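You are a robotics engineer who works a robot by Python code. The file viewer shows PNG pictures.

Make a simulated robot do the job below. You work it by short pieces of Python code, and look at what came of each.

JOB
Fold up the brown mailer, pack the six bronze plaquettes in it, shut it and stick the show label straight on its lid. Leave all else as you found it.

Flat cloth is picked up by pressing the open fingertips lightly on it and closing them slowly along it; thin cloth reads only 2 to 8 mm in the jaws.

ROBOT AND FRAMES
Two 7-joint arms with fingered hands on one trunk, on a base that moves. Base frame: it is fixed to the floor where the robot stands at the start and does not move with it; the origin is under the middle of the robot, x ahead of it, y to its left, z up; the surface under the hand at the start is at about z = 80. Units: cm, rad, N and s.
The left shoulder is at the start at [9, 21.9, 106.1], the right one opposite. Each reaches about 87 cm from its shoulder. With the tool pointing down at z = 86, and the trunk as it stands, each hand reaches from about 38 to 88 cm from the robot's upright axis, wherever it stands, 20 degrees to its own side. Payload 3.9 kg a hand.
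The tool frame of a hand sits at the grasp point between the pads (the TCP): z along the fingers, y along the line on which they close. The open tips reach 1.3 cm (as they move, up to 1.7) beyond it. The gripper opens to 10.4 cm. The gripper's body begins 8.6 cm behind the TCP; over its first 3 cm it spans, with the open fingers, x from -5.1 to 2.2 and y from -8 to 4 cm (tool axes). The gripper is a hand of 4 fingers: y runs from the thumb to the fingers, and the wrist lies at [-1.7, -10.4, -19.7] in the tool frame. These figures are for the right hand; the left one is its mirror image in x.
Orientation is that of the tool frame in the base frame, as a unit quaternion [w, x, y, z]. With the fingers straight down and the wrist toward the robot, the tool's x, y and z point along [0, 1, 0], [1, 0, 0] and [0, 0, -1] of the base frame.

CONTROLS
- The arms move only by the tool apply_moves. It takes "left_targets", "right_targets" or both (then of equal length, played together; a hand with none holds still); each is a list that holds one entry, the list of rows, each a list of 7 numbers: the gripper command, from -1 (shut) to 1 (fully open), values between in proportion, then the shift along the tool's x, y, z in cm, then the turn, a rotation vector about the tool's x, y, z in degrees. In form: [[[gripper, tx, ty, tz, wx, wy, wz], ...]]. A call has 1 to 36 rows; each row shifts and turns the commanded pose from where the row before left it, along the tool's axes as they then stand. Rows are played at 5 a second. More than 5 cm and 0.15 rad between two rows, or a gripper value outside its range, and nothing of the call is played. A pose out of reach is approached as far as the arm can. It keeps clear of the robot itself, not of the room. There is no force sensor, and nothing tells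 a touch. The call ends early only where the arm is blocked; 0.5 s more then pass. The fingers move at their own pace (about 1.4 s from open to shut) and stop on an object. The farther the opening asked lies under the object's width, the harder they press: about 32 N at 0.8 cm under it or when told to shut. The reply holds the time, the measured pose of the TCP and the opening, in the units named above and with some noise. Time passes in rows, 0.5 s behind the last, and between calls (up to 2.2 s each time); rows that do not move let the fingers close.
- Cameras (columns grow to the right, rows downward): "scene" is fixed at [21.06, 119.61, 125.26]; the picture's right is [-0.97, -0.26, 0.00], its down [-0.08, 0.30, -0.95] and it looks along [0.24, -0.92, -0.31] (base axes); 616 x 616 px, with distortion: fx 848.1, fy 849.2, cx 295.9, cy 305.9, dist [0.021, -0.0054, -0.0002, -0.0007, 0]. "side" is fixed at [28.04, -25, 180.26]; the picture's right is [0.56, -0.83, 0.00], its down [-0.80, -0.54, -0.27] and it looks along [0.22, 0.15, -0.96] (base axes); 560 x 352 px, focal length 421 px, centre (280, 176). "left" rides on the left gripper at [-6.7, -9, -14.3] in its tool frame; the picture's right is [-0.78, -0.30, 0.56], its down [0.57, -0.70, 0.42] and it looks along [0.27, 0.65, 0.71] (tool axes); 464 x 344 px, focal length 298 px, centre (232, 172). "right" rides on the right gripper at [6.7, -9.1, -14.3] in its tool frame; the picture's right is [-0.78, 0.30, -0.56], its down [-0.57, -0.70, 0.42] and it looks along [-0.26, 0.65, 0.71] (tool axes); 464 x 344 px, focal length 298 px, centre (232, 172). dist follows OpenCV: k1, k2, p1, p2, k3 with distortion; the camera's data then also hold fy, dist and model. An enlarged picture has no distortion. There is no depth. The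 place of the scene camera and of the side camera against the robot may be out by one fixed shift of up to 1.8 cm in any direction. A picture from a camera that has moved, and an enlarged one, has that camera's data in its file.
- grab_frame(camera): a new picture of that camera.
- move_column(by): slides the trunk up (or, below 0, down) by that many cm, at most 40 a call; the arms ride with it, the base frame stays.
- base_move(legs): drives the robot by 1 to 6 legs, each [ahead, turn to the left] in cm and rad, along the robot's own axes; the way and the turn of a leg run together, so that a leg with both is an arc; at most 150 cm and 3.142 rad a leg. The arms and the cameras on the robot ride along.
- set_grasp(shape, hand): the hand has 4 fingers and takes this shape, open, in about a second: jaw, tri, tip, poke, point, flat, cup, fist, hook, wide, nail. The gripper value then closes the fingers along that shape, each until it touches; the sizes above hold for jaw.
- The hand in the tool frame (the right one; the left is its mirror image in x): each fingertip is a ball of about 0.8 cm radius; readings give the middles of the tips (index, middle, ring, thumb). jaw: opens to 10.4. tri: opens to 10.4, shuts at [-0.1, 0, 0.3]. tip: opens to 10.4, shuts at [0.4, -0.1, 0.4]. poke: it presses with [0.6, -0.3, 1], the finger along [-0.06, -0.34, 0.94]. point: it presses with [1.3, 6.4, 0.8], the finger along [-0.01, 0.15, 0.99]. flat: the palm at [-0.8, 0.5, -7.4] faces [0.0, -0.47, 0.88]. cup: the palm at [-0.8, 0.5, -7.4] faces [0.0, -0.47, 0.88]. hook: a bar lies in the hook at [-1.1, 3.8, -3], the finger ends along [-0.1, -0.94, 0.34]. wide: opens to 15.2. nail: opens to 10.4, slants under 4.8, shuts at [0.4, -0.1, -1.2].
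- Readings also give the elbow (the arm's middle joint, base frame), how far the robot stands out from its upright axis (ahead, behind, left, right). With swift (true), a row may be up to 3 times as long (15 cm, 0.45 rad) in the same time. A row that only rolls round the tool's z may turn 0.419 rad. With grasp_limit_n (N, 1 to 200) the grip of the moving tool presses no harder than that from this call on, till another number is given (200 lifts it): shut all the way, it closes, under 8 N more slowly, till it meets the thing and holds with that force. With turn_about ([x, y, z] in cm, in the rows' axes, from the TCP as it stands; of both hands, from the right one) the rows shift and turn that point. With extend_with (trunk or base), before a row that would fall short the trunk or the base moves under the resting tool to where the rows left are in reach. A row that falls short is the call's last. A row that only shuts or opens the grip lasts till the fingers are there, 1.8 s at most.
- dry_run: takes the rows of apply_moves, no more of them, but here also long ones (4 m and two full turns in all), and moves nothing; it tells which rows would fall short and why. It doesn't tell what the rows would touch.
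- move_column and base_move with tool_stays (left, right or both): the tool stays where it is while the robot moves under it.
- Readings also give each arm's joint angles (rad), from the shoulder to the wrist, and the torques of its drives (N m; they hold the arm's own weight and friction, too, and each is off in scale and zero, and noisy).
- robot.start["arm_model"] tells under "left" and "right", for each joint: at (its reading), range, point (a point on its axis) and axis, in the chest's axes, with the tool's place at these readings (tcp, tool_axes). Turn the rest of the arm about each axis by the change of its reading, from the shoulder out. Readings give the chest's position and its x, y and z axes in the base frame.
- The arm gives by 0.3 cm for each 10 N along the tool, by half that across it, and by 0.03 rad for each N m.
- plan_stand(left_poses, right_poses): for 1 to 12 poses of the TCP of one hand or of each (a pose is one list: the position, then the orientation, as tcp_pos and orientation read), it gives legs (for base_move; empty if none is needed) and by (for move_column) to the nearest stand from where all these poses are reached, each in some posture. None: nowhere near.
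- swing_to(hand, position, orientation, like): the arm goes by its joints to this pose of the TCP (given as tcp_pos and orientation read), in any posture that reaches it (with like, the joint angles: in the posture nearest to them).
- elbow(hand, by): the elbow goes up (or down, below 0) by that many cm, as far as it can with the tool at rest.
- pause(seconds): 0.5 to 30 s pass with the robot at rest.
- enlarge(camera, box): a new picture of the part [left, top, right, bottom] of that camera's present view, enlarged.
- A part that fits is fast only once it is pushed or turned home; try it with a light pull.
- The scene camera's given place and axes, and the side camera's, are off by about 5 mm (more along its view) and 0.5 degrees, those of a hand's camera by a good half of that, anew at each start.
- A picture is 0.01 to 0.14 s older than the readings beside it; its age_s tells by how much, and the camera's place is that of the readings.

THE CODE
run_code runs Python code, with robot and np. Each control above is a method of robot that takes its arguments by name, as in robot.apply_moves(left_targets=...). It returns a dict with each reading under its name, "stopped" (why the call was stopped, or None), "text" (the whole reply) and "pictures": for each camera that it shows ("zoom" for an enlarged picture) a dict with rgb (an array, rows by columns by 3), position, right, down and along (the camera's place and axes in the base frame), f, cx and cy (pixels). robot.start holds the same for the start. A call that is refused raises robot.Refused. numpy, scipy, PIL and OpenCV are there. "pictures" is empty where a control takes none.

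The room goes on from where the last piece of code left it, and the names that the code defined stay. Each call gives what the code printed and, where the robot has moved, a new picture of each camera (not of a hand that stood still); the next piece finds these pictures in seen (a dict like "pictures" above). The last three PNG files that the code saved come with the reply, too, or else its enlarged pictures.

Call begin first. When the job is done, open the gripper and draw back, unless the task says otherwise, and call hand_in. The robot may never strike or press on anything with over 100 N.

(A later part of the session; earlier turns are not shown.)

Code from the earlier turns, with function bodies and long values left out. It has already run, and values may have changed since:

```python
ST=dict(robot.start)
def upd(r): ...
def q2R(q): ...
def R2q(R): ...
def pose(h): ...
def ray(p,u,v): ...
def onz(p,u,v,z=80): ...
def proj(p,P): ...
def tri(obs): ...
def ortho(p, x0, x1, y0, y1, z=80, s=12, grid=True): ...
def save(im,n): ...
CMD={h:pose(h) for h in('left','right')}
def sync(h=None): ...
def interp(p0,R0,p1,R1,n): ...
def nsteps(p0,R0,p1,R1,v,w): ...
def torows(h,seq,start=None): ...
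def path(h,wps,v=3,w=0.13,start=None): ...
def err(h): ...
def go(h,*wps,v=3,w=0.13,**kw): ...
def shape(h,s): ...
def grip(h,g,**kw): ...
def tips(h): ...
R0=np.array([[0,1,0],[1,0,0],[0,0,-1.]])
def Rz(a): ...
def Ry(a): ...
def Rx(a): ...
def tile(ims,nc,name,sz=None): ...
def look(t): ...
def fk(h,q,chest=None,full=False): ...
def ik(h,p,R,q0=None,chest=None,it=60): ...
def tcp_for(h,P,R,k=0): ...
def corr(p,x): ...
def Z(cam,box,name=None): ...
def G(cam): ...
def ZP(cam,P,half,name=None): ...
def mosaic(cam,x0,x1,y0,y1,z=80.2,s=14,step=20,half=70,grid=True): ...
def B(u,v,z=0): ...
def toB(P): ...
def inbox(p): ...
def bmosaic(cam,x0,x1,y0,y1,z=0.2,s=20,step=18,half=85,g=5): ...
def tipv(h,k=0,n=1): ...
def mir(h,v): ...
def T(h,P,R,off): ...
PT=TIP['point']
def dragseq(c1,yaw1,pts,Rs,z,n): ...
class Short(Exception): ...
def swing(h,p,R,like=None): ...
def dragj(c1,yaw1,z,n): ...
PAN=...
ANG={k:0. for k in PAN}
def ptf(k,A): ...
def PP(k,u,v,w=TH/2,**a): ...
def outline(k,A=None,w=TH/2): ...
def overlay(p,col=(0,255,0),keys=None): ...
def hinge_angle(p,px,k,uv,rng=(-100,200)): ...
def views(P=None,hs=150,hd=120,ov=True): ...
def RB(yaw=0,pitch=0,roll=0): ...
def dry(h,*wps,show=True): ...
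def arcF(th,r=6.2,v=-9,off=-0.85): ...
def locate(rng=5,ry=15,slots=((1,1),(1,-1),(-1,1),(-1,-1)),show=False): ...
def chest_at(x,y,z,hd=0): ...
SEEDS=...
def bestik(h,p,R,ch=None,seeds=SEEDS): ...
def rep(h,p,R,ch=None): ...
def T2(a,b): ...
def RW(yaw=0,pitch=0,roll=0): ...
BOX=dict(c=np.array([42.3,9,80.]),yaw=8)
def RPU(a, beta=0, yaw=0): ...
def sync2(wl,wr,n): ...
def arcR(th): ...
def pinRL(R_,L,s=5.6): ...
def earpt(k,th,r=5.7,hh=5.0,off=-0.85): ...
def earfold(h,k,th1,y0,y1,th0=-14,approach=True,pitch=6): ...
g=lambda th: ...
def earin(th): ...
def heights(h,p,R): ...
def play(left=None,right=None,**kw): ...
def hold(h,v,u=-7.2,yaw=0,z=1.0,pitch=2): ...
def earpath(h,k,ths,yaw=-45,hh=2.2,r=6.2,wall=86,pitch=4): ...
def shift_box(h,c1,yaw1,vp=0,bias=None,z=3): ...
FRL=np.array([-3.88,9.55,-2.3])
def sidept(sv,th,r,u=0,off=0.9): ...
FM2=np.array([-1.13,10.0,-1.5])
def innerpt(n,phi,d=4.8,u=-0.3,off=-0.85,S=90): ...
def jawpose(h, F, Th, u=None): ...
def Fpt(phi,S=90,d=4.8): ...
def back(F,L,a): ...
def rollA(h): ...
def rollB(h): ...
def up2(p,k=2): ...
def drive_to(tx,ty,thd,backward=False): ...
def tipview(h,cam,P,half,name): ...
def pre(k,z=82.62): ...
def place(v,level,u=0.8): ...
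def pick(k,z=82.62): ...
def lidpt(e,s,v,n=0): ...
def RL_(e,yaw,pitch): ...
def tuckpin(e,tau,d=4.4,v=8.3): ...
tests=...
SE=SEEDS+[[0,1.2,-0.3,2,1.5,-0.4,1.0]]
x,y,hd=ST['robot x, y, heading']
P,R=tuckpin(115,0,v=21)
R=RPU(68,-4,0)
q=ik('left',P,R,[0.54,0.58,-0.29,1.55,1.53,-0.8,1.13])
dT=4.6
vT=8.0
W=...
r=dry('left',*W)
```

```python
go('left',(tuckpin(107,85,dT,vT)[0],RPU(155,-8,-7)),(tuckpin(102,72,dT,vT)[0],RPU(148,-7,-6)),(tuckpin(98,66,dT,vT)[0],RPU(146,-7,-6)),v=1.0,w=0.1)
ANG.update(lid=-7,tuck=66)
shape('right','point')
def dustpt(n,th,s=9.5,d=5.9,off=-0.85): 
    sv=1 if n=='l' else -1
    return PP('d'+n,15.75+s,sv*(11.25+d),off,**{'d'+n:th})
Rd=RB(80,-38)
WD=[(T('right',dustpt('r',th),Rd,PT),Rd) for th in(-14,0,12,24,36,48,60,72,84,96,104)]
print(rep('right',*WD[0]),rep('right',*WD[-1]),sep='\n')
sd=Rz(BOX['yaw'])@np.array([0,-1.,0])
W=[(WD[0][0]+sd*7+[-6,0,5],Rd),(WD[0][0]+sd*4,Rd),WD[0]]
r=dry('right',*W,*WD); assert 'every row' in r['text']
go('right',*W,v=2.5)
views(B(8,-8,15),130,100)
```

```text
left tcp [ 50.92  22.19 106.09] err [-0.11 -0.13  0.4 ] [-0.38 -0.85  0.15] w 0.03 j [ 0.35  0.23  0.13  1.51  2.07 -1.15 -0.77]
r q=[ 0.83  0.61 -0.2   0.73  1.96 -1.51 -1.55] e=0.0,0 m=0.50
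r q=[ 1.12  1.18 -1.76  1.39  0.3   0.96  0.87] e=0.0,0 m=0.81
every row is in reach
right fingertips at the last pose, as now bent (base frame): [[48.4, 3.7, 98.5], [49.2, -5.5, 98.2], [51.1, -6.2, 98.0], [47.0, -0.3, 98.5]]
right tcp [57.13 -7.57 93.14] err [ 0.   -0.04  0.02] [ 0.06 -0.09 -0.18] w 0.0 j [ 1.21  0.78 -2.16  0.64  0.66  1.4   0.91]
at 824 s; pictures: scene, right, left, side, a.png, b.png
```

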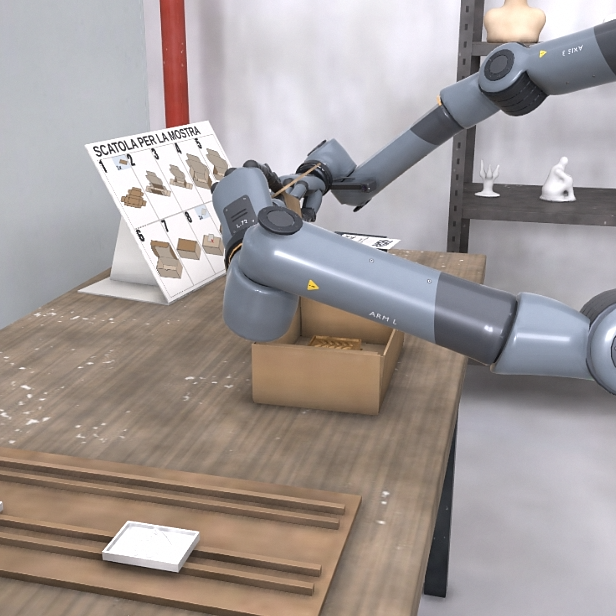

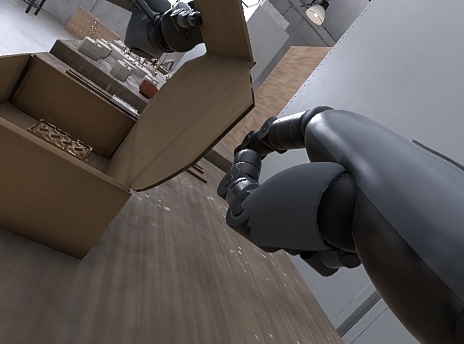

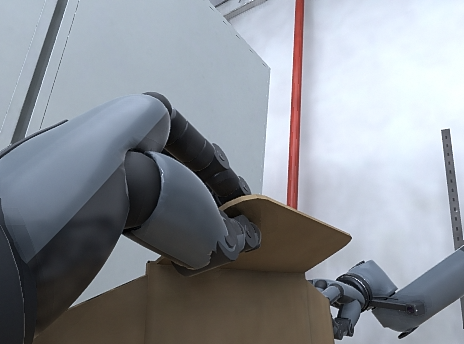

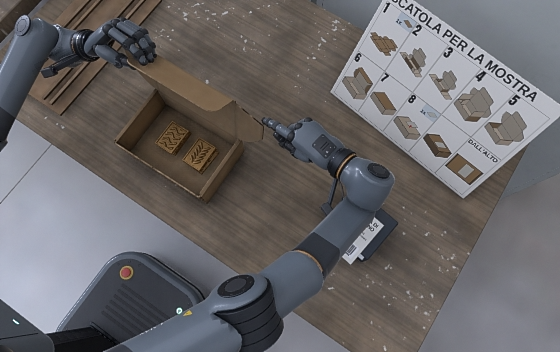

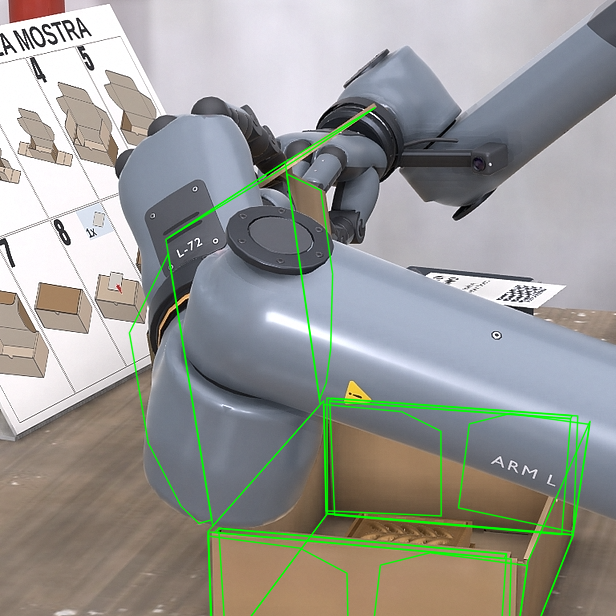

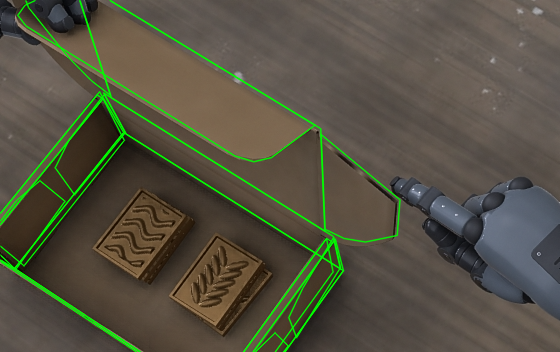

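```python
go('right',*WD[1:],v=1.4)
ANG['dr']=104
p=ZP('side',B(5,-8,15),80); save(overlay(p),'c.png')
go('right',WD[-3],WD[-5],(WD[-5][0]+sd*4,Rd),(WD[-5][0]+sd*8+[-8,0,3],Rd),v=2)
ANG['dr']=66
views(B(8,-8,15),130,100)
```

```text
right tcp [48.77 -1.63 94.37] err [-0.07 -0.03  0.09] [ 0.07  0.02 -0.14] w 9.59 j [ 1.32  1.15 -2.05  1.44  0.53  0.99  0.73]
right tcp [ 42.07 -13.72  97.13] err [-0.15  0.15  0.04] [ 0.2  -0.21 -0.22] w 0.0 j [ 1.34  1.47 -2.15  1.53  0.38  1.19  0.73]
at 829 s; pictures: scene, right, side, c.png, a.png, b.png
```

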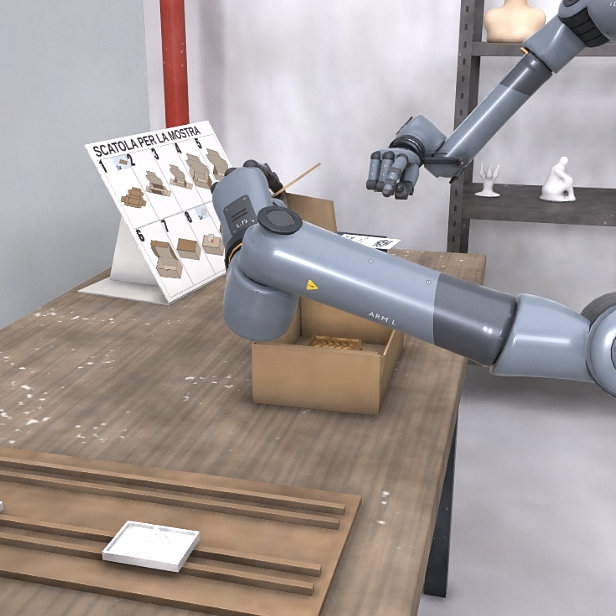

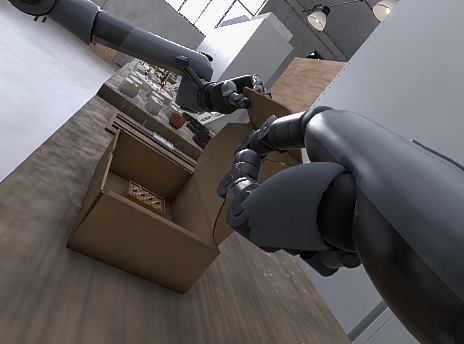

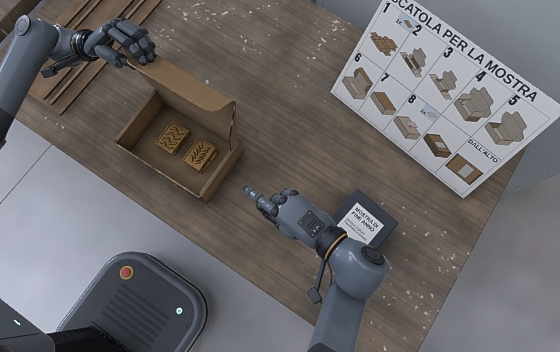

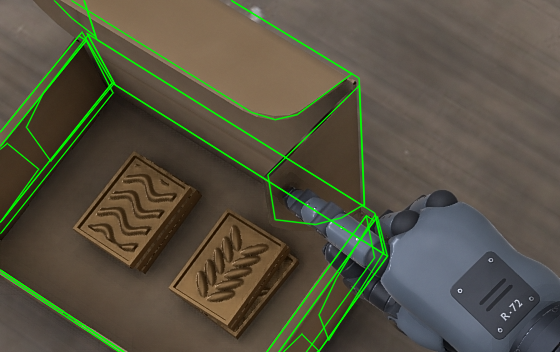

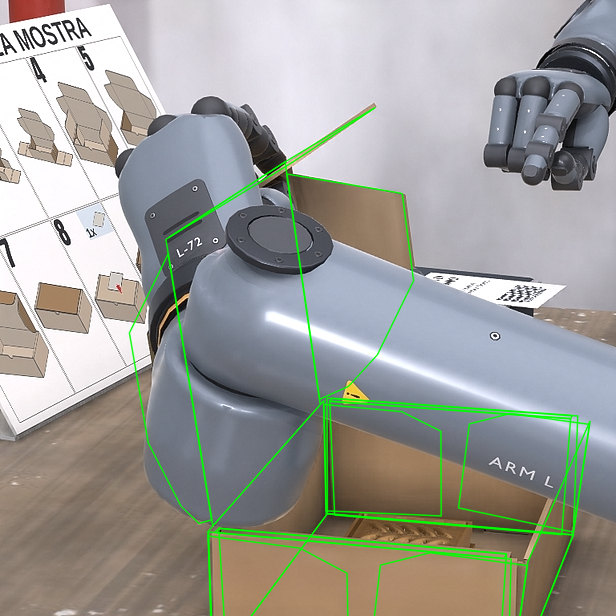

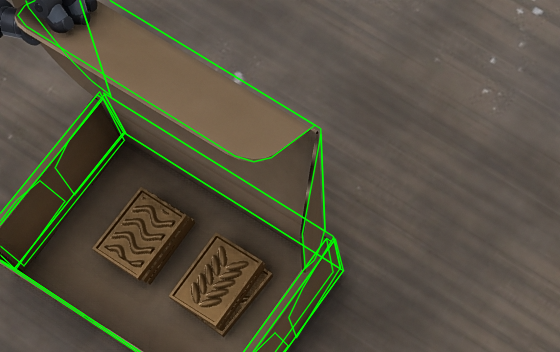

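```python
go('left',(tuckpin(100,62,dT,vT)[0],RPU(141,-7,-6)),v=1,quiet=True)
grip('left',-0.2,quiet=True)
go('left',(CMD['left'][0]-sd*11+[0,0,0.5],None),(CMD['left'][0]-sd*16+[-6,0,2],RPU(110,0,-10)),v=2.5)
Rp=RB(20,-36)
go('right',(CMD['right'][0]+[-6,0,3],None),v=3,quiet=True)
P0=T('right',B(-8,-7,20),Rp,PT); q=bestik('right',P0,Rp); print(q[:4])
swing('right',P0,Rp,q[0])
shape('left','point')
Rdl=RB(-80,-38)
P0=T('left',B(2,27,22),Rdl,PT); q=bestik('left',P0,Rdl,seeds=[[0.6,0.7,-0.3,1.3,1.9,-1.3,-1.3]]); print(q[:4])
swing('left',P0,Rdl,q[0])
ANG.update(lid=-14,tuck=60)
views(B(8,0,15),140,100)
```

```text
left tcp [ 45.68  38.36 108.09] err [-0.1   0.04  0.09] [-0.26 -0.03  0.09] w 4.16 j [ 0.01  0.65  0.26  1.87  2.05 -0.94  0.06]
(array([-0.35,  0.85, -0.7 ,  2.44, -0.7 , -0.63,  1.13]), np.float64(2.864289338439558e-14), np.float64(2.3291988742190966e-14), np.float64(0.0687286057674732))
right swing None [ 0.11  0.01 -0.12] [-0.05  0.01 -0.  ] [-0.382, 0.813, -0.688, 2.447, -0.688, -0.618, 1.075]
(array([ 0.44,  0.87,  0.03,  1.22,  2.11, -1.61, -1.37]), np.float64(4.713207304057789e-14), np.float64(2.948922177363106e-14), np.float64(0.3922801160356937))
left swing None [-0.09  0.17  0.06] [-0.21 -0.1  -0.22] [0.433, 0.852, 0.061, 1.22, 2.093, -1.634, -1.363]
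at 843 s; pictures: scene, right, left, side, a.png, b.png
```

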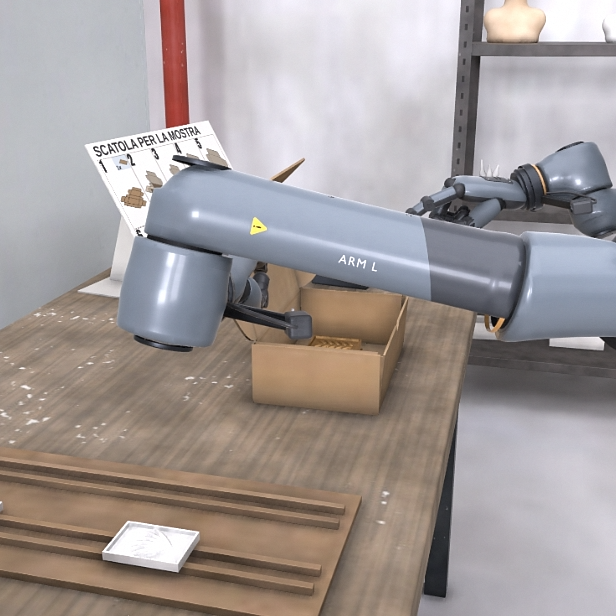

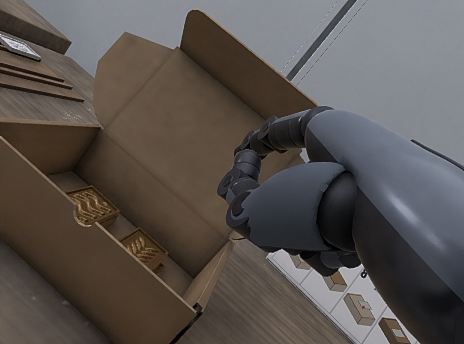

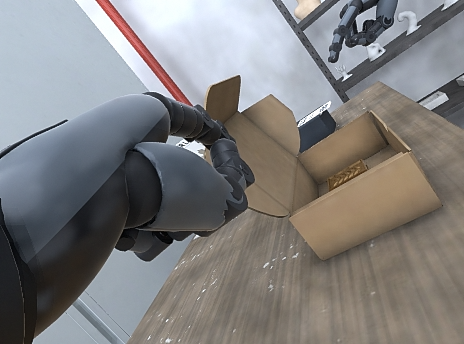

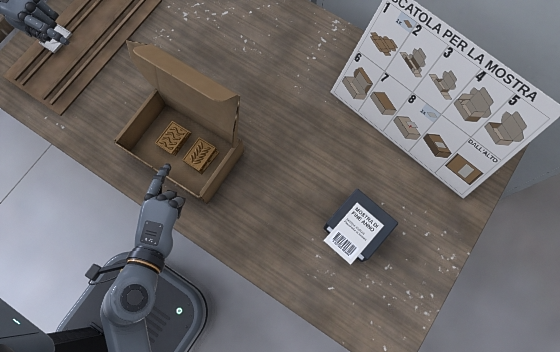

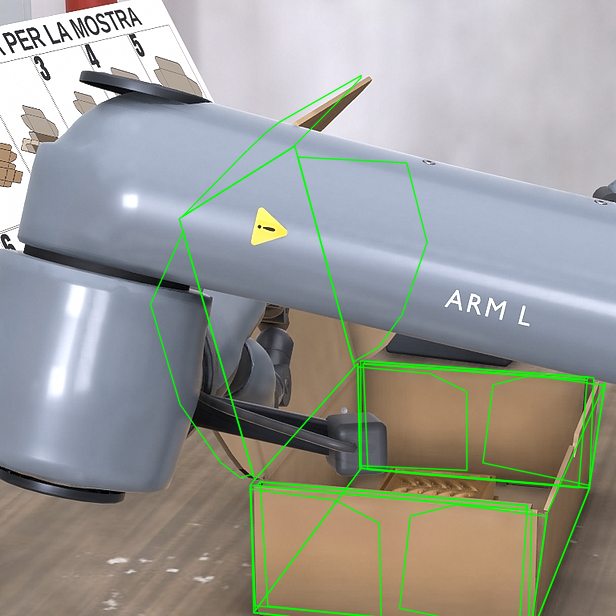

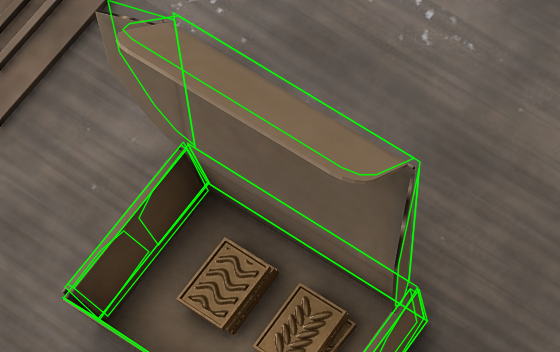

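```python
print(ANG,BOX)
print(pose('left'),pose('right'))
```

```text
{'base': 0.0, 'F': 84, 'R': 89, 'lid': -14, 'tuck': 60, 'eFl': 90, 'eRl': 90, 'dl': 0.0, 'Sl': 90, 'Pl': 90, 'Il': 90, 'eFr': 86, 'eRr': 86, 'dr': 66, 'Sr': 90, 'Pr': 90, 'Ir': 90} {'c': array([44.85, 14.3 , 80.  ]), 'yaw': 0.2}
(array([47.03, 46.62, 98.22]), array([[ 0.98,  0.14,  0.11],
       [ 0.17, -0.77, -0.61],
       [ 0.  ,  0.62, -0.79]])) (array([32.62,  4.33, 96.23]), array([[-0.35,  0.76,  0.55],
       [ 0.94,  0.28,  0.2 ],
       [-0.  ,  0.59, -0.81]]))
at 843 s; pictures: none, as the robot has not moved
```

```python
ANG['lid']=-12
views(B(0,0,10),hs=170,hd=130)
save(G('scene')['rgb'],'c.png')
print(PT,FM2,FRL)
```

```text
[1.27 6.3  0.05] [-1.13 10.   -1.5 ] [-3.88  9.55 -2.3 ]
at 843 s; pictures: a.png, b.png, c.png
```

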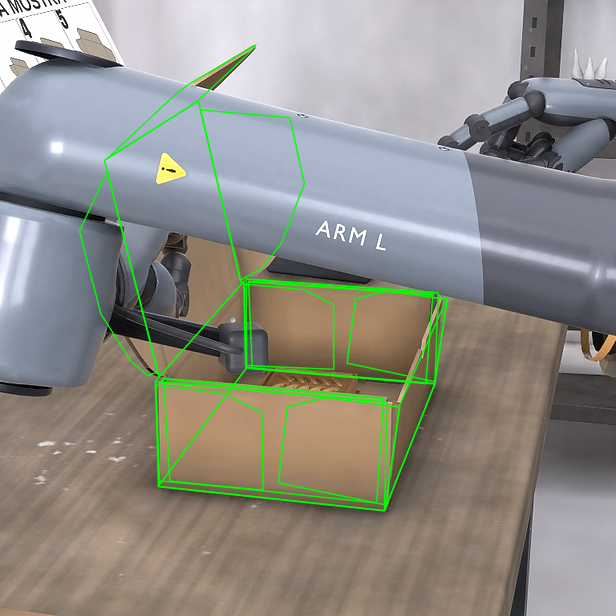

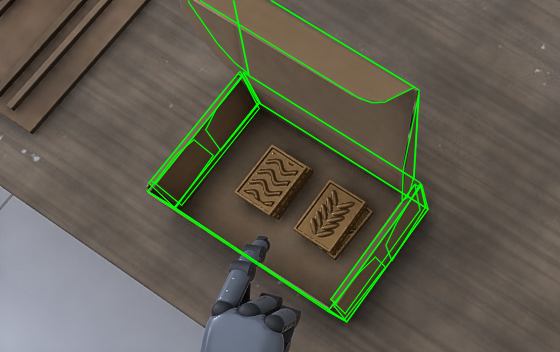

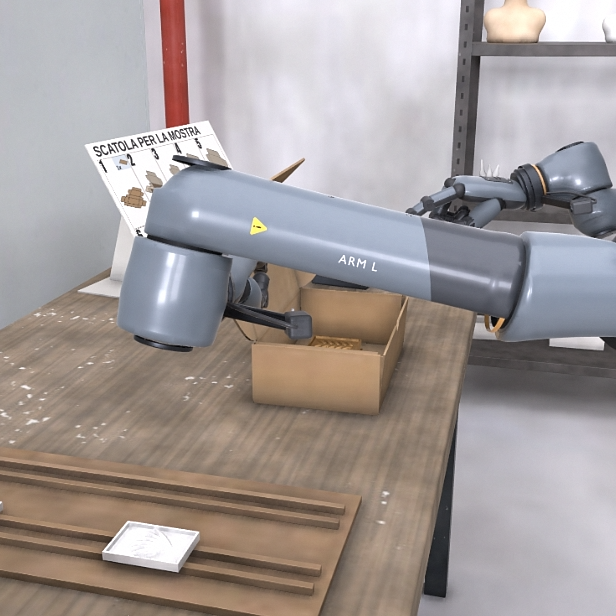

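```python
print(Rp, Rdl)
print(toB(lidpt(98,9,-2,-0.9)))
for lid in(-12,-7):
  ANG['lid']=lid
  for th in (-25,-14,0,12,24,48,72,90,104): print(lid,th,toB(dustpt('l',th)).round(1))
ANG['lid']=-12
print(toB(tips('right')[0]),toB(tips('left')[0]))
print(np.array([toB(t) for t in tips('left')]))
print(np.array([toB(p) for p in outline('dl')]))
print(PAN['dl'],PAN['tuck'],PAN['lid'])
```

```text
[[-0.35  0.76  0.55]
 [ 0.94  0.28  0.2 ]
 [ 0.    0.59 -0.81]] [[ 0.98  0.14  0.11]
 [ 0.18 -0.78 -0.61]
 [ 0.    0.62 -0.79]]
[ 8.31 -2.   16.94]
-12 -25 [13.6 16.2 16.4]
-12 -14 [12.6 16.7 16.6]
-12 0 [11.2 17.1 16.9]
-12 12 [10.  17.2 17.2]
-12 24 [ 8.8 17.  17.5]
-12 48 [ 6.6 15.9 18. ]
-12 72 [ 5.1 14.  18.3]
-12 90 [ 4.5 12.2 18.5]
-12 104 [ 4.5 10.8 18.5]
-7 -25 [12.8 16.2 16.8]
-7 -14 [11.8 16.7 17. ]
-7 0 [10.4 17.1 17.2]
-7 12 [ 9.2 17.2 17.3]
-7 24 [ 8.  17.  17.5]
-7 48 [ 5.8 15.9 17.8]
-7 72 [ 4.2 14.  18. ]
-7 90 [ 3.6 12.2 18.1]
-7 104 [ 3.6 10.8 18.1]
[-7.89 -6.91 19.95] [ 1.87 27.17 22.2 ]
[[ 1.87 27.17 22.2 ]
 [ 2.67 36.44 22.19]
 [ 4.47 37.29 22.38]
 [ 0.67 31.22 22.17]]
[[ 8.21 11.25  8.22]
 [ 8.33 13.2   8.71]
 [ 8.71 15.3  10.37]
 [ 9.68 18.2  14.56]
 [10.92 18.2  19.97]
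 [11.45 11.25 22.26]]
('lid', (0, 11.25), (0, 1), [(16.1, 11.25), (16.6, 13.2), (18.3, 15.3), (22.6, 18.2), (28.15, 18.2), (30.5, 11.25)]) ('lid', (31.25, 0), (1, 0), [(31.25, -10.75), (36.7, -10.75), (38, -10.2), (38.5, -9), (38.5, 9), (38, 10.2), (36.7, 10.75), (31.25, 10.75)]) ('R', (15.75, 0), (1, 0), [(15.75, -11.25), (31.25, -11.25), (31.25, 11.25), (15.75, 11.25)])
at 843 s; pictures: none, as the robot has not moved
```

```python
ANG['lid']=-12
Pp=lidpt(98,9,-2,-0.9)
go('right',(T('right',Pp+np.array([-4,-1,1.5]),Rp,PT),Rp),(T('right',Pp,Rp,PT),Rp),v=1.5)
P0=dustpt('l',-20)
go('left',(T('left',B(13,26,19),Rdl,PT),Rdl),(T('left',P0+np.array([0,4,0.5]),Rdl,PT),Rdl),v=2)
print(toB(tips('right')[0]),toB(tips('left')[0]))
views(B(5,5,12),hs=150,hd=120)
```

```text
right tcp [48.7   9.31 93.24] err [-0.1  -0.06 -0.04] [-0.1  -0.    0.15] w 0.0 j [ 0.18  0.58 -0.76  1.94 -0.42 -0.64  1.02]
['left hand out of reach, approached as far as the arm can: row 5 (row 5: the arm is stretched; short by 1.6 cm and 0.0 rad)']
left err [-3.35  5.85  2.82] [ 0.06 -0.18  0.18] j [1.061, 0.663, 0.133, 0.25, 1.611, -1.796, -1.745]
Traceback (most recent call last):
  File "code101", line 6, in <module>
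    go('left',(T('left',B(13,26,19),Rdl,PT),Rdl),(T('left',P0+np.array([0,4,0.5]),Rdl,PT),Rdl),v=2)
    ~~^^^^^^^^^^^^^^^^^^^^^^^^^^^^^^^^^^^^^^^^^^^^^^^^^^^^^^^^^^^^^^^^^^^^^^^^^^^^^^^^^^^^^^^^^^^^^
  File "code5", line 46, in go
    def go(h,*wps,v=3,w=0.13,**kw): return play(**{h:path(h,wps,v,w)},**kw)
                                           ~~~~^^^^^^^^^^^^^^^^^^^^^^^^^^^^
  File "code52", line 11, in play
    return _play(left=left,right=right,**kw)
  File "code16", line 16, in play
    raise Short(str(r['stopped']))
Short: None
at 847 s; pictures: scene, right, left, side
```

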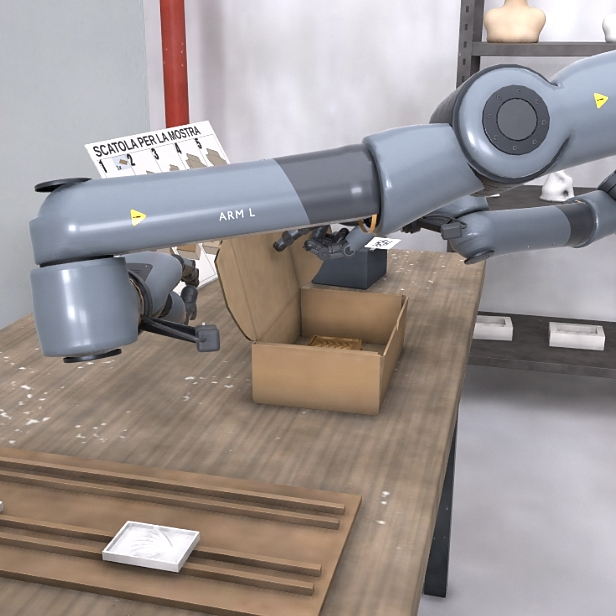

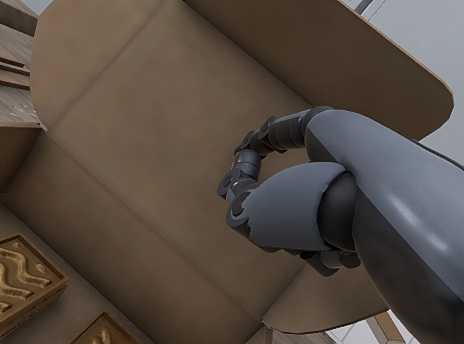

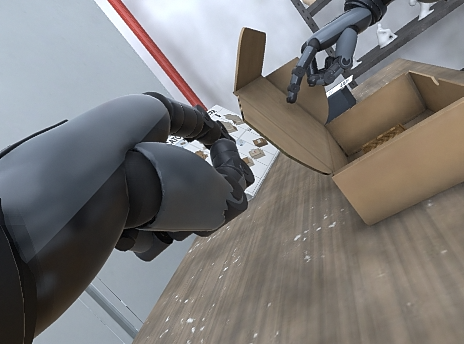

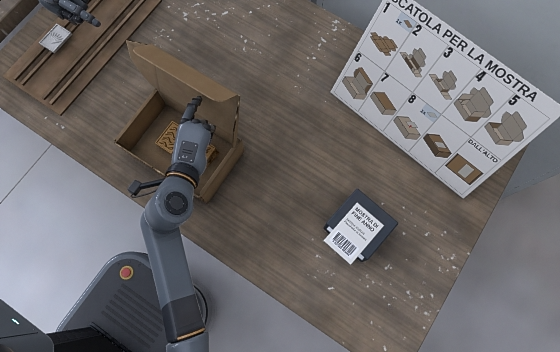

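```python
sync()
print(toB(tips('left')[0]), ST['chest position'])
for yaw,pit in((-80,-38),(-70,-38),(-60,-38),(-70,-25)):
    R=RB(yaw,pit)
    for P in(dustpt('l',-20)+[0,4,.5],dustpt('l',-20),dustpt('l',0),dustpt('l',48),dustpt('l',104)):
        r=ik('left',T('left',P,R,PT),R); print(yaw,pit,toB(P).round(1),r[0].round(2),round(r[1],1),round(r[3],2))
```

```text
[ 9.81 26.29 19.92] [-9.21, 13.85, 123.23]
-80 -38 [13.2 20.5 17. ] [ 1.07  0.55  0.15  0.25  1.57 -1.69 -1.75] 1.4 0.22
-80 -38 [13.1 16.5 16.5] [ 1.02  0.49  0.12  0.36  1.59 -1.63 -1.7 ] 0.1 0.32
-80 -38 [11.2 17.1 16.9] [ 1.3   0.54  0.13  0.05  1.5  -1.65 -1.94] 7.5 0.02
-80 -38 [ 6.6 15.9 18. ] [ 2.95  0.51 -0.27  0.05  1.08 -0.91 -2.98] 111.4 0.02
-80 -38 [ 4.5 10.8 18.5] [ 2.95  0.44 -0.21  0.05  1.14 -0.87 -2.98] 110.3 0.02
-70 -38 [13.2 20.5 17. ] [ 2.95  0.77 -0.33  0.05  1.   -0.79 -2.98] 115.9 0.02
-70 -38 [13.1 16.5 16.5] [ 2.95  0.75 -0.22  0.05  1.13 -0.78 -2.98] 117.4 0.02
-70 -38 [11.2 17.1 16.9] [ 2.95  0.64 -0.22  0.05  1.12 -0.71 -2.98] 117.4 0.02
-70 -38 [ 6.6 15.9 18. ] [ 2.95  0.46 -0.21  0.05  1.11 -0.64 -2.98] 115.7 0.02
-70 -38 [ 4.5 10.8 18.5] [ 2.95  0.42 -0.15  0.05  1.18 -0.63 -2.98] 114.0 0.02
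-60 -38 [13.2 20.5 17. ] [ 2.95  0.64 -0.15  0.05  1.17 -0.48 -2.98] 120.9 0.02
-60 -38 [13.1 16.5 16.5] [ 2.95  0.69 -0.08  0.05  1.26 -0.53 -2.98] 121.2 0.02
-60 -38 [11.2 17.1 16.9] [ 2.95  0.6  -0.07  0.05  1.25 -0.49 -2.98] 120.5 0.02
-60 -38 [ 6.6 15.9 18. ] [ 2.95  0.46 -0.06  0.05  1.25 -0.44 -2.98] 118.1 0.02
-60 -38 [ 4.5 10.8 18.5] [ 2.95  0.43 -0.01  0.05  1.31 -0.45 -2.98] 116.4 0.02
-70 -25 [13.2 20.5 17. ] [ 2.95  0.54 -0.05  0.05  1.27 -0.56 -2.98] 119.5 0.02
-70 -25 [13.1 16.5 16.5] [ 2.95  0.57  0.02  0.05  1.35 -0.6  -2.98] 119.8 0.02
-70 -25 [11.2 17.1 16.9] [ 2.95  0.47 -0.02  0.05  1.31 -0.56 -2.98] 118.7 0.02
-70 -25 [ 6.6 15.9 18. ] [ 2.95  0.31 -0.08  0.05  1.23 -0.52 -2.98] 115.5 0.02
-70 -25 [ 4.5 10.8 18.5] [ 2.95  0.28 -0.06  0.05  1.26 -0.53 -2.98] 113.0 0.02
at 847 s; pictures: none, as the robot has not moved
```

```python
s0=[0.9,0.5,0.1,0.9,1.5,-1.3,-1.6]
for yaw,pit in((-80,-38),(-70,-38),(-60,-38),(-70,-25)):
    R=RB(yaw,pit)
    for P in(dustpt('l',-20)+[0,3,.5],dustpt('l',-20),dustpt('l',0),dustpt('l',48),dustpt('l',104)):
        r=ik('left',T('left',P,R,PT),R,s0); print(yaw,pit,toB(P).round(1),r[0].round(2),round(r[1],1),round(r[3],2))
```

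```text
-80 -38 [13.2 19.5 17. ] [ 0.98  0.52  0.17  0.42  1.57 -1.68 -1.67] 1.0 0.33
-80 -38 [13.1 16.5 16.5] [ 1.02  0.49  0.11  0.36  1.59 -1.63 -1.7 ] 0.1 0.32
-80 -38 [11.2 17.1 16.9] [ 0.79  0.58 -0.07  0.77  1.85 -1.55 -1.53] 0.0 0.45
-80 -38 [ 6.6 15.9 18. ] [ 0.52  0.62 -0.04  1.22  1.89 -1.47 -1.34] 0.0 0.53
-80 -38 [ 4.5 10.8 18.5] [ 0.42  0.56 -0.05  1.46  1.82 -1.38 -1.22] 0.0 0.62
-70 -38 [13.2 19.5 17. ] [ 0.65  0.57  0.05  0.96  1.76 -1.43 -1.4 ] 0.0 0.58
-70 -38 [13.1 16.5 16.5] [ 0.62  0.52  0.05  1.05  1.72 -1.38 -1.36] 0.0 0.63
-70 -38 [11.2 17.1 16.9] [ 0.53  0.54  0.05  1.18  1.75 -1.38 -1.31] 0.0 0.63
-70 -38 [ 6.6 15.9 18. ] [ 0.34  0.56  0.07  1.48  1.75 -1.33 -1.19] 0.0 0.67
-70 -38 [ 4.5 10.8 18.5] [ 0.26  0.5   0.03  1.68  1.66 -1.25 -1.09] 0.0 0.75
-60 -38 [13.2 19.5 17. ] [ 0.45  0.5   0.14  1.3   1.63 -1.26 -1.21] 0.0 0.74
-60 -38 [13.1 16.5 16.5] [ 0.43  0.46  0.11  1.35  1.59 -1.22 -1.18] 0.0 0.79
-60 -38 [11.2 17.1 16.9] [ 0.36  0.48  0.12  1.45  1.6  -1.22 -1.15] 0.0 0.79
-60 -38 [ 6.6 15.9 18. ] [ 0.2   0.48  0.12  1.7   1.59 -1.19 -1.05] 0.0 0.81
-60 -38 [ 4.5 10.8 18.5] [ 0.12  0.43  0.04  1.87  1.49 -1.12 -0.95] 0.0 0.65
-70 -25 [13.2 19.5 17. ] [ 0.65  0.67 -0.1   1.13  1.68 -1.38 -1.21] 0.0 0.63
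-70 -25 [13.1 16.5 16.5] [ 0.63  0.62 -0.11  1.2   1.63 -1.34 -1.16] 0.0 0.67
-70 -25 [11.2 17.1 16.9] [ 0.56  0.66 -0.1   1.31  1.65 -1.34 -1.12] 0.0 0.67
-70 -25 [ 6.6 15.9 18. ] [ 0.38  0.7  -0.06  1.59  1.65 -1.3  -1.  ] 0.0 0.71
-70 -25 [ 4.5 10.8 18.5] [ 0.32  0.65 -0.1   1.77  1.55 -1.24 -0.87] 0.0 0.74
at 847 s; pictures: none, as the robot has not moved
```

```python
Rdl=RB(-72,-36)
P0=dustpt('l',-22)
go('left',(T('left',B(11,25,19.5),Rdl,PT),Rdl),(T('left',P0+np.array([0,4,0.5]),Rdl,PT),Rdl),(T('left',P0,Rdl,PT),Rdl),v=1.5)
print(toB(tips('right')[0]),toB(tips('left')[0]))
views(B(5,8,12),hs=150,hd=120)
```

```text
left tcp [57.54 35.85 92.97] err [-0.17 -0.11  0.19] [-0.12  0.14 -0.22] w 0.0 j [ 0.66  0.5   0.07  1.01  1.66 -1.44 -1.35]
[ 8.19 -1.94 17.02] [13.12 16.22 16.77]
at 850 s; pictures: scene, left, side, a.png, b.png
```

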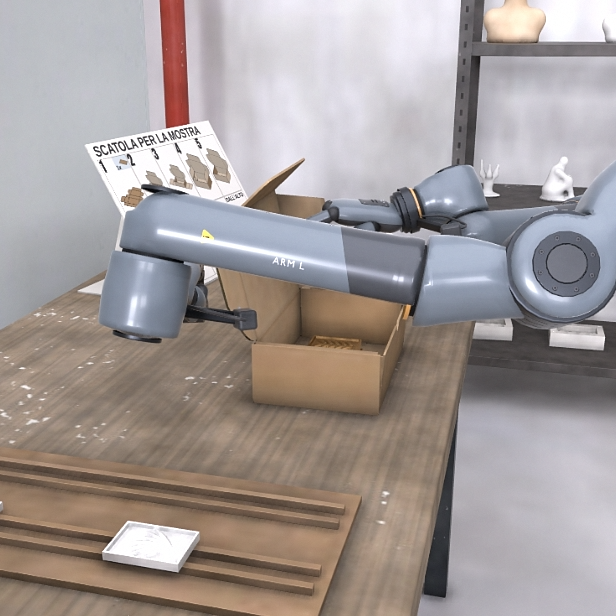

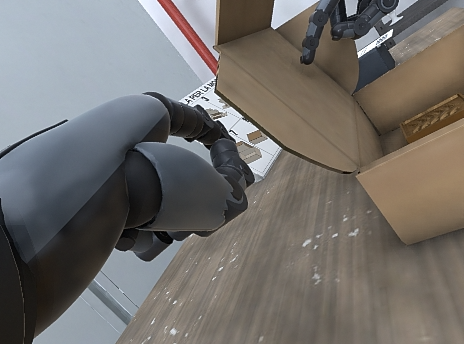

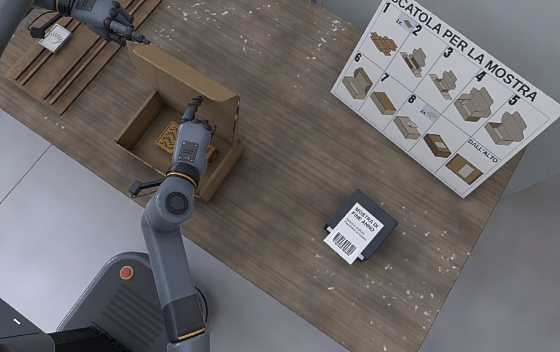

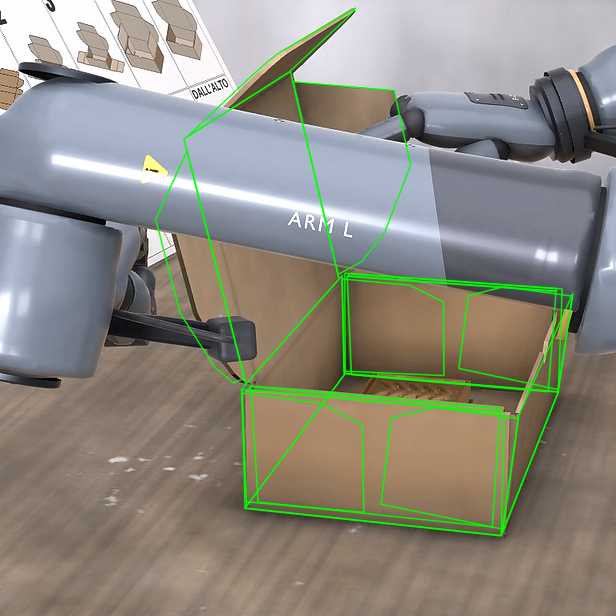

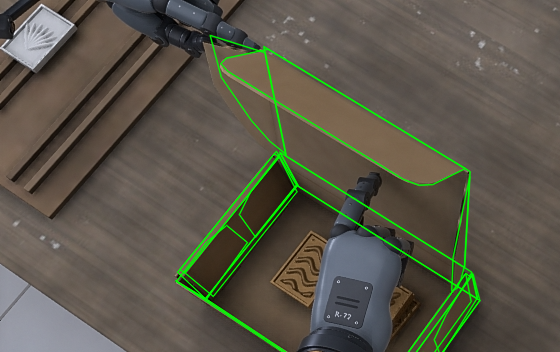

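```python
ANG['lid']=-7
wps=[(T('left',dustpt('l',th),Rdl,PT),Rdl) for th in (-14,0,12,24,36,48,60)]
go('left',*wps,v=0.8)
ANG['dl']=60
views(B(5,8,12),hs=150,hd=120)
```

```text
left tcp [48.97 34.63 94.34] err [-0.32 -0.01  0.07] [-0.15  0.31 -0.04] w 9.59 j [ 0.31  0.51  0.11  1.57  1.68 -1.4  -1.13]
at 853 s; pictures: scene, left, side, a.png, b.png
```

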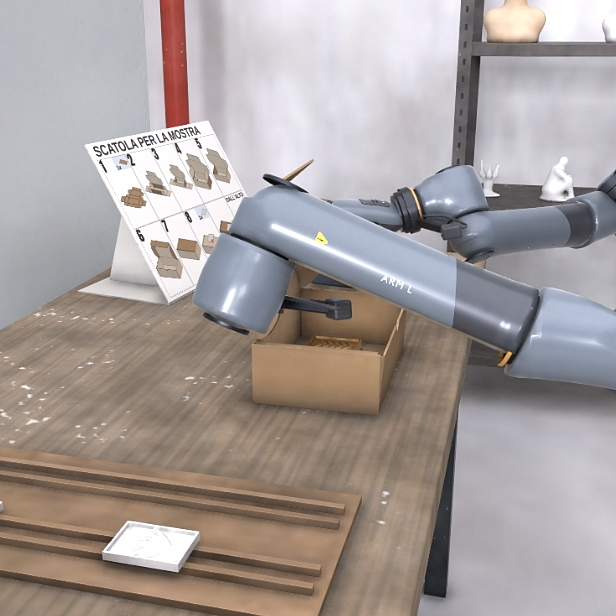

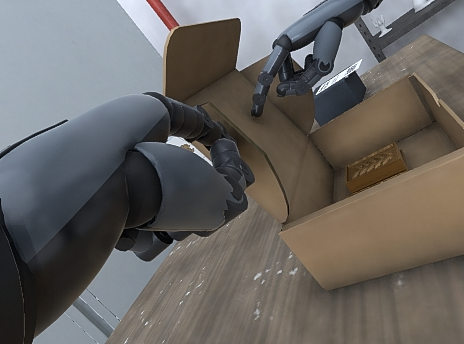

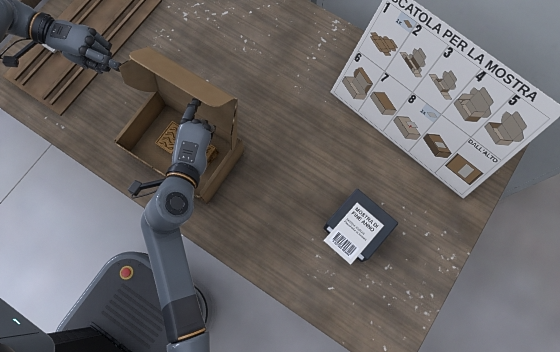

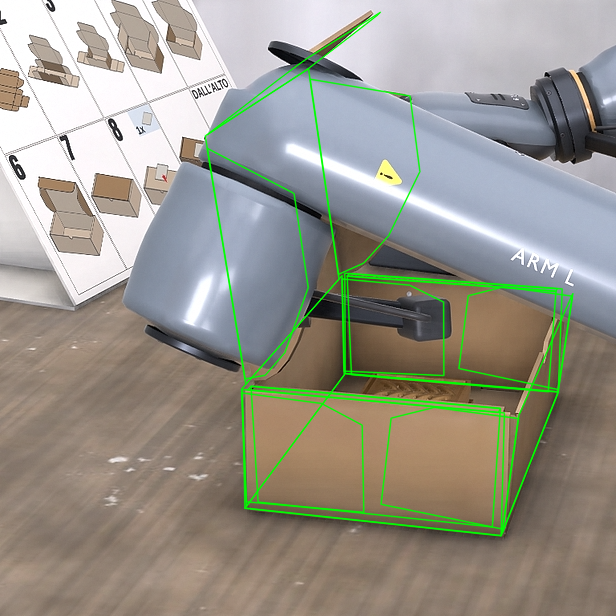

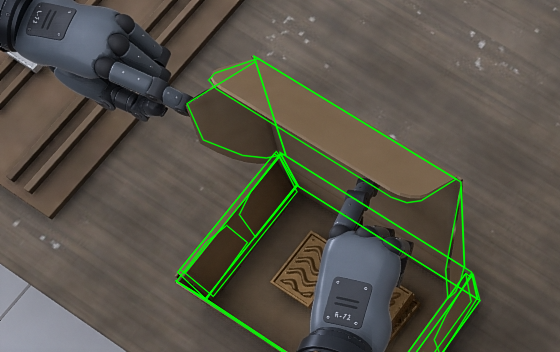

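```python
ANG['lid']=-8
wps=[(T('left',dustpt('l',th),Rdl,PT),Rdl) for th in (72,84,94,104,106)]
go('left',*wps,v=0.8)
ANG['dl']=106
p=ZP('side',B(5,8,12),120); save(overlay(p),'c.png')
wps=[(T('left',dustpt('l',th),Rdl,PT),Rdl) for th in (84,60,50)]
go('left',*wps,(T('left',B(2,24,21),Rdl,PT),Rdl),v=1.5)
ANG['dl']=66
views(B(5,8,12),hs=150,hd=120)
```

```text
left tcp [48.04 30.28 94.68] err [-0.13  0.13  0.15] [-0.14  0.24 -0.26] w 0.01 j [ 0.27  0.48  0.04  1.7   1.63 -1.32 -1.06]
left tcp [46.11 43.56 97.38] err [-0.26 -0.01  0.04] [-0.23  0.12 -0.23] w 0.01 j [ 0.27  0.65  0.26  1.54  1.82 -1.55 -1.16]
at 858 s; pictures: scene, right, left, side, c.png, a.png, b.png
```

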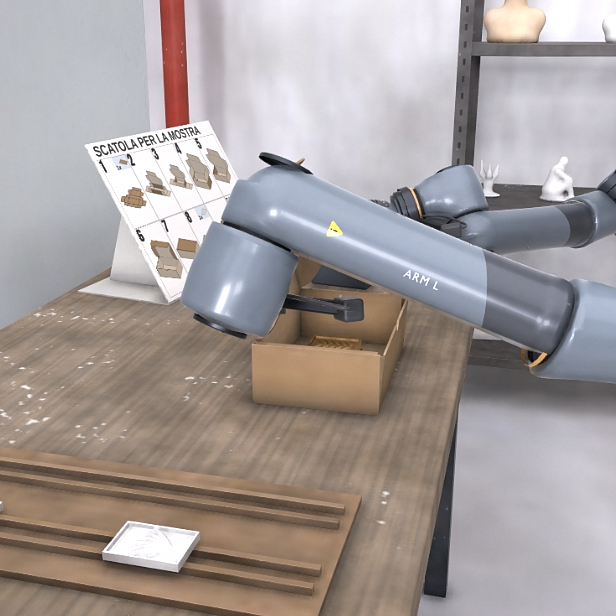

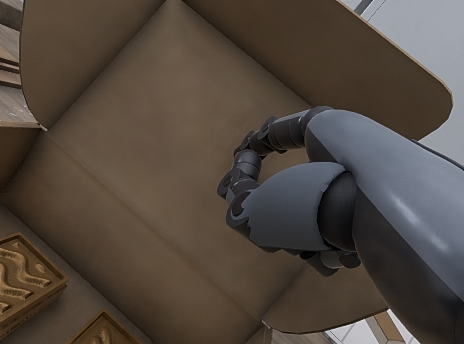

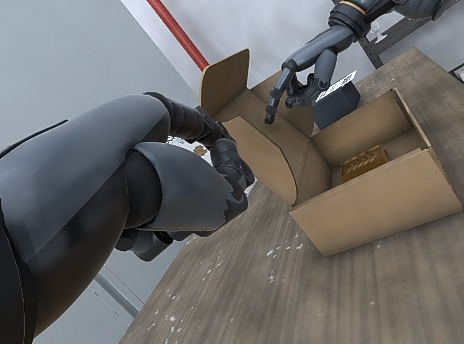

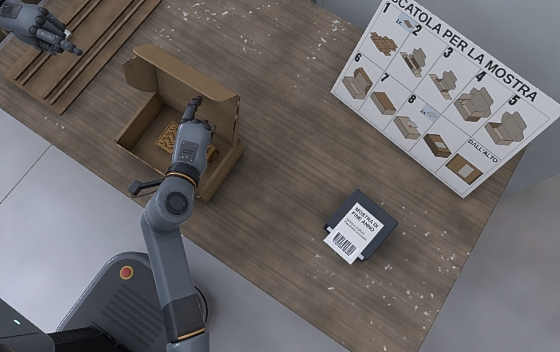

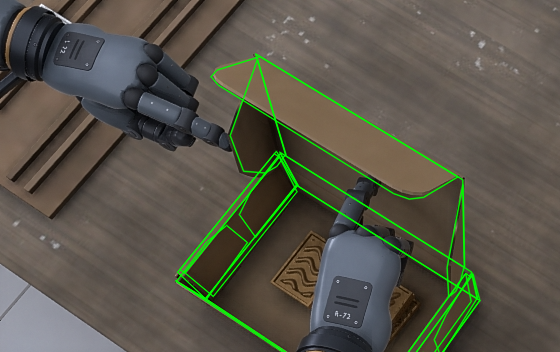

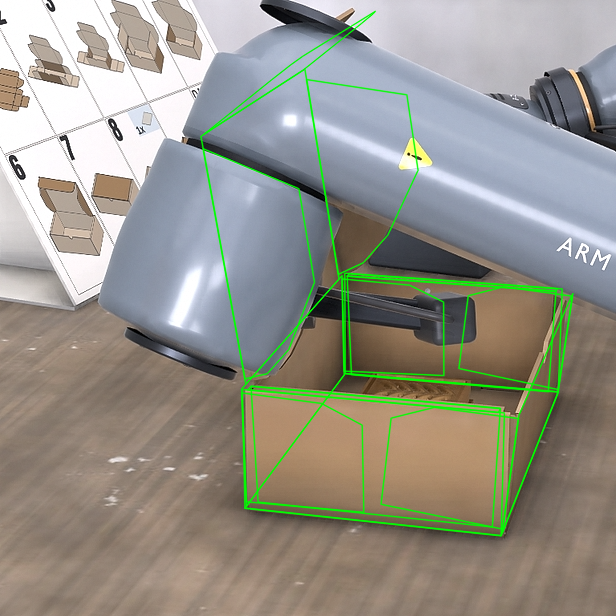

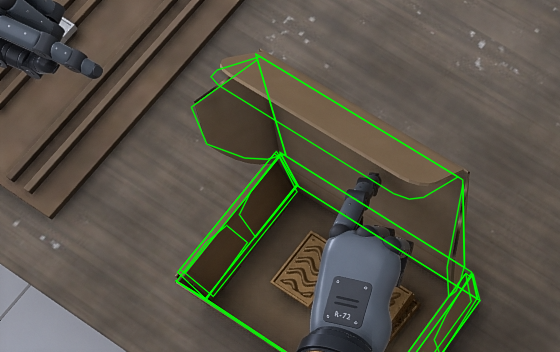

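```python
ANG['lid']=-12
go('right',(T('right',B(0,-5,20),Rp,PT),Rp),(T('right',B(-5,-9,21),Rp,PT),Rp),v=2)
print({k:v for k,v in ST.items() if 'stand' in k or 'chest' in k or 'robot' in k})
def corner(h,e,dv=0,yaw=90,s=11,n=-1.4):
    sg=1 if h=='left' else -1
    return lidpt(e,s,sg*(9.7+dv),n),RL_(e,-sg*yaw,-47)
def tuckpt(e,tau,d=4.5,v=-2,off=0.95):
    t=np.radians(tau); return lidpt(e,15.5+d*np.cos(t)+off*np.sin(t),v,-d*np.sin(t)+off*np.cos(t))
print(SEEDS)
```

```text
right tcp [35.63  2.27 97.35] err [ 0.12 -0.05  0.01] [-0.05  0.01 -0.  ] w 9.6 j [-0.3   0.87 -0.61  2.43 -0.52 -0.61  1.06]
{'robot x, y, heading': [-9.29, 13.89, 0.003], 'stands out': [59.7, 24.1, 54.0, 50.8], 'chest position': [-9.32, 13.8, 123.05], 'chest axes': [[1.0, 0.0046, -0.0003], [-0.0046, 1.0, -0.0002], [0.0003, 0.0002, 1.0]]}
[[0.3, 0.9, -0.6, 1.8, 0.4, -1.0, 0.7], [0.9, 0.5, -0.8, 1.0, 1.5, -1.0, -1.0], [0.3, 0.4, -0.8, 1.6, -0.3, -0.8, 0.5], [0.6, 1.0, -0.3, 1.5, 1.5, -1.2, 0.0]]
at 860 s; pictures: scene, right, side
```

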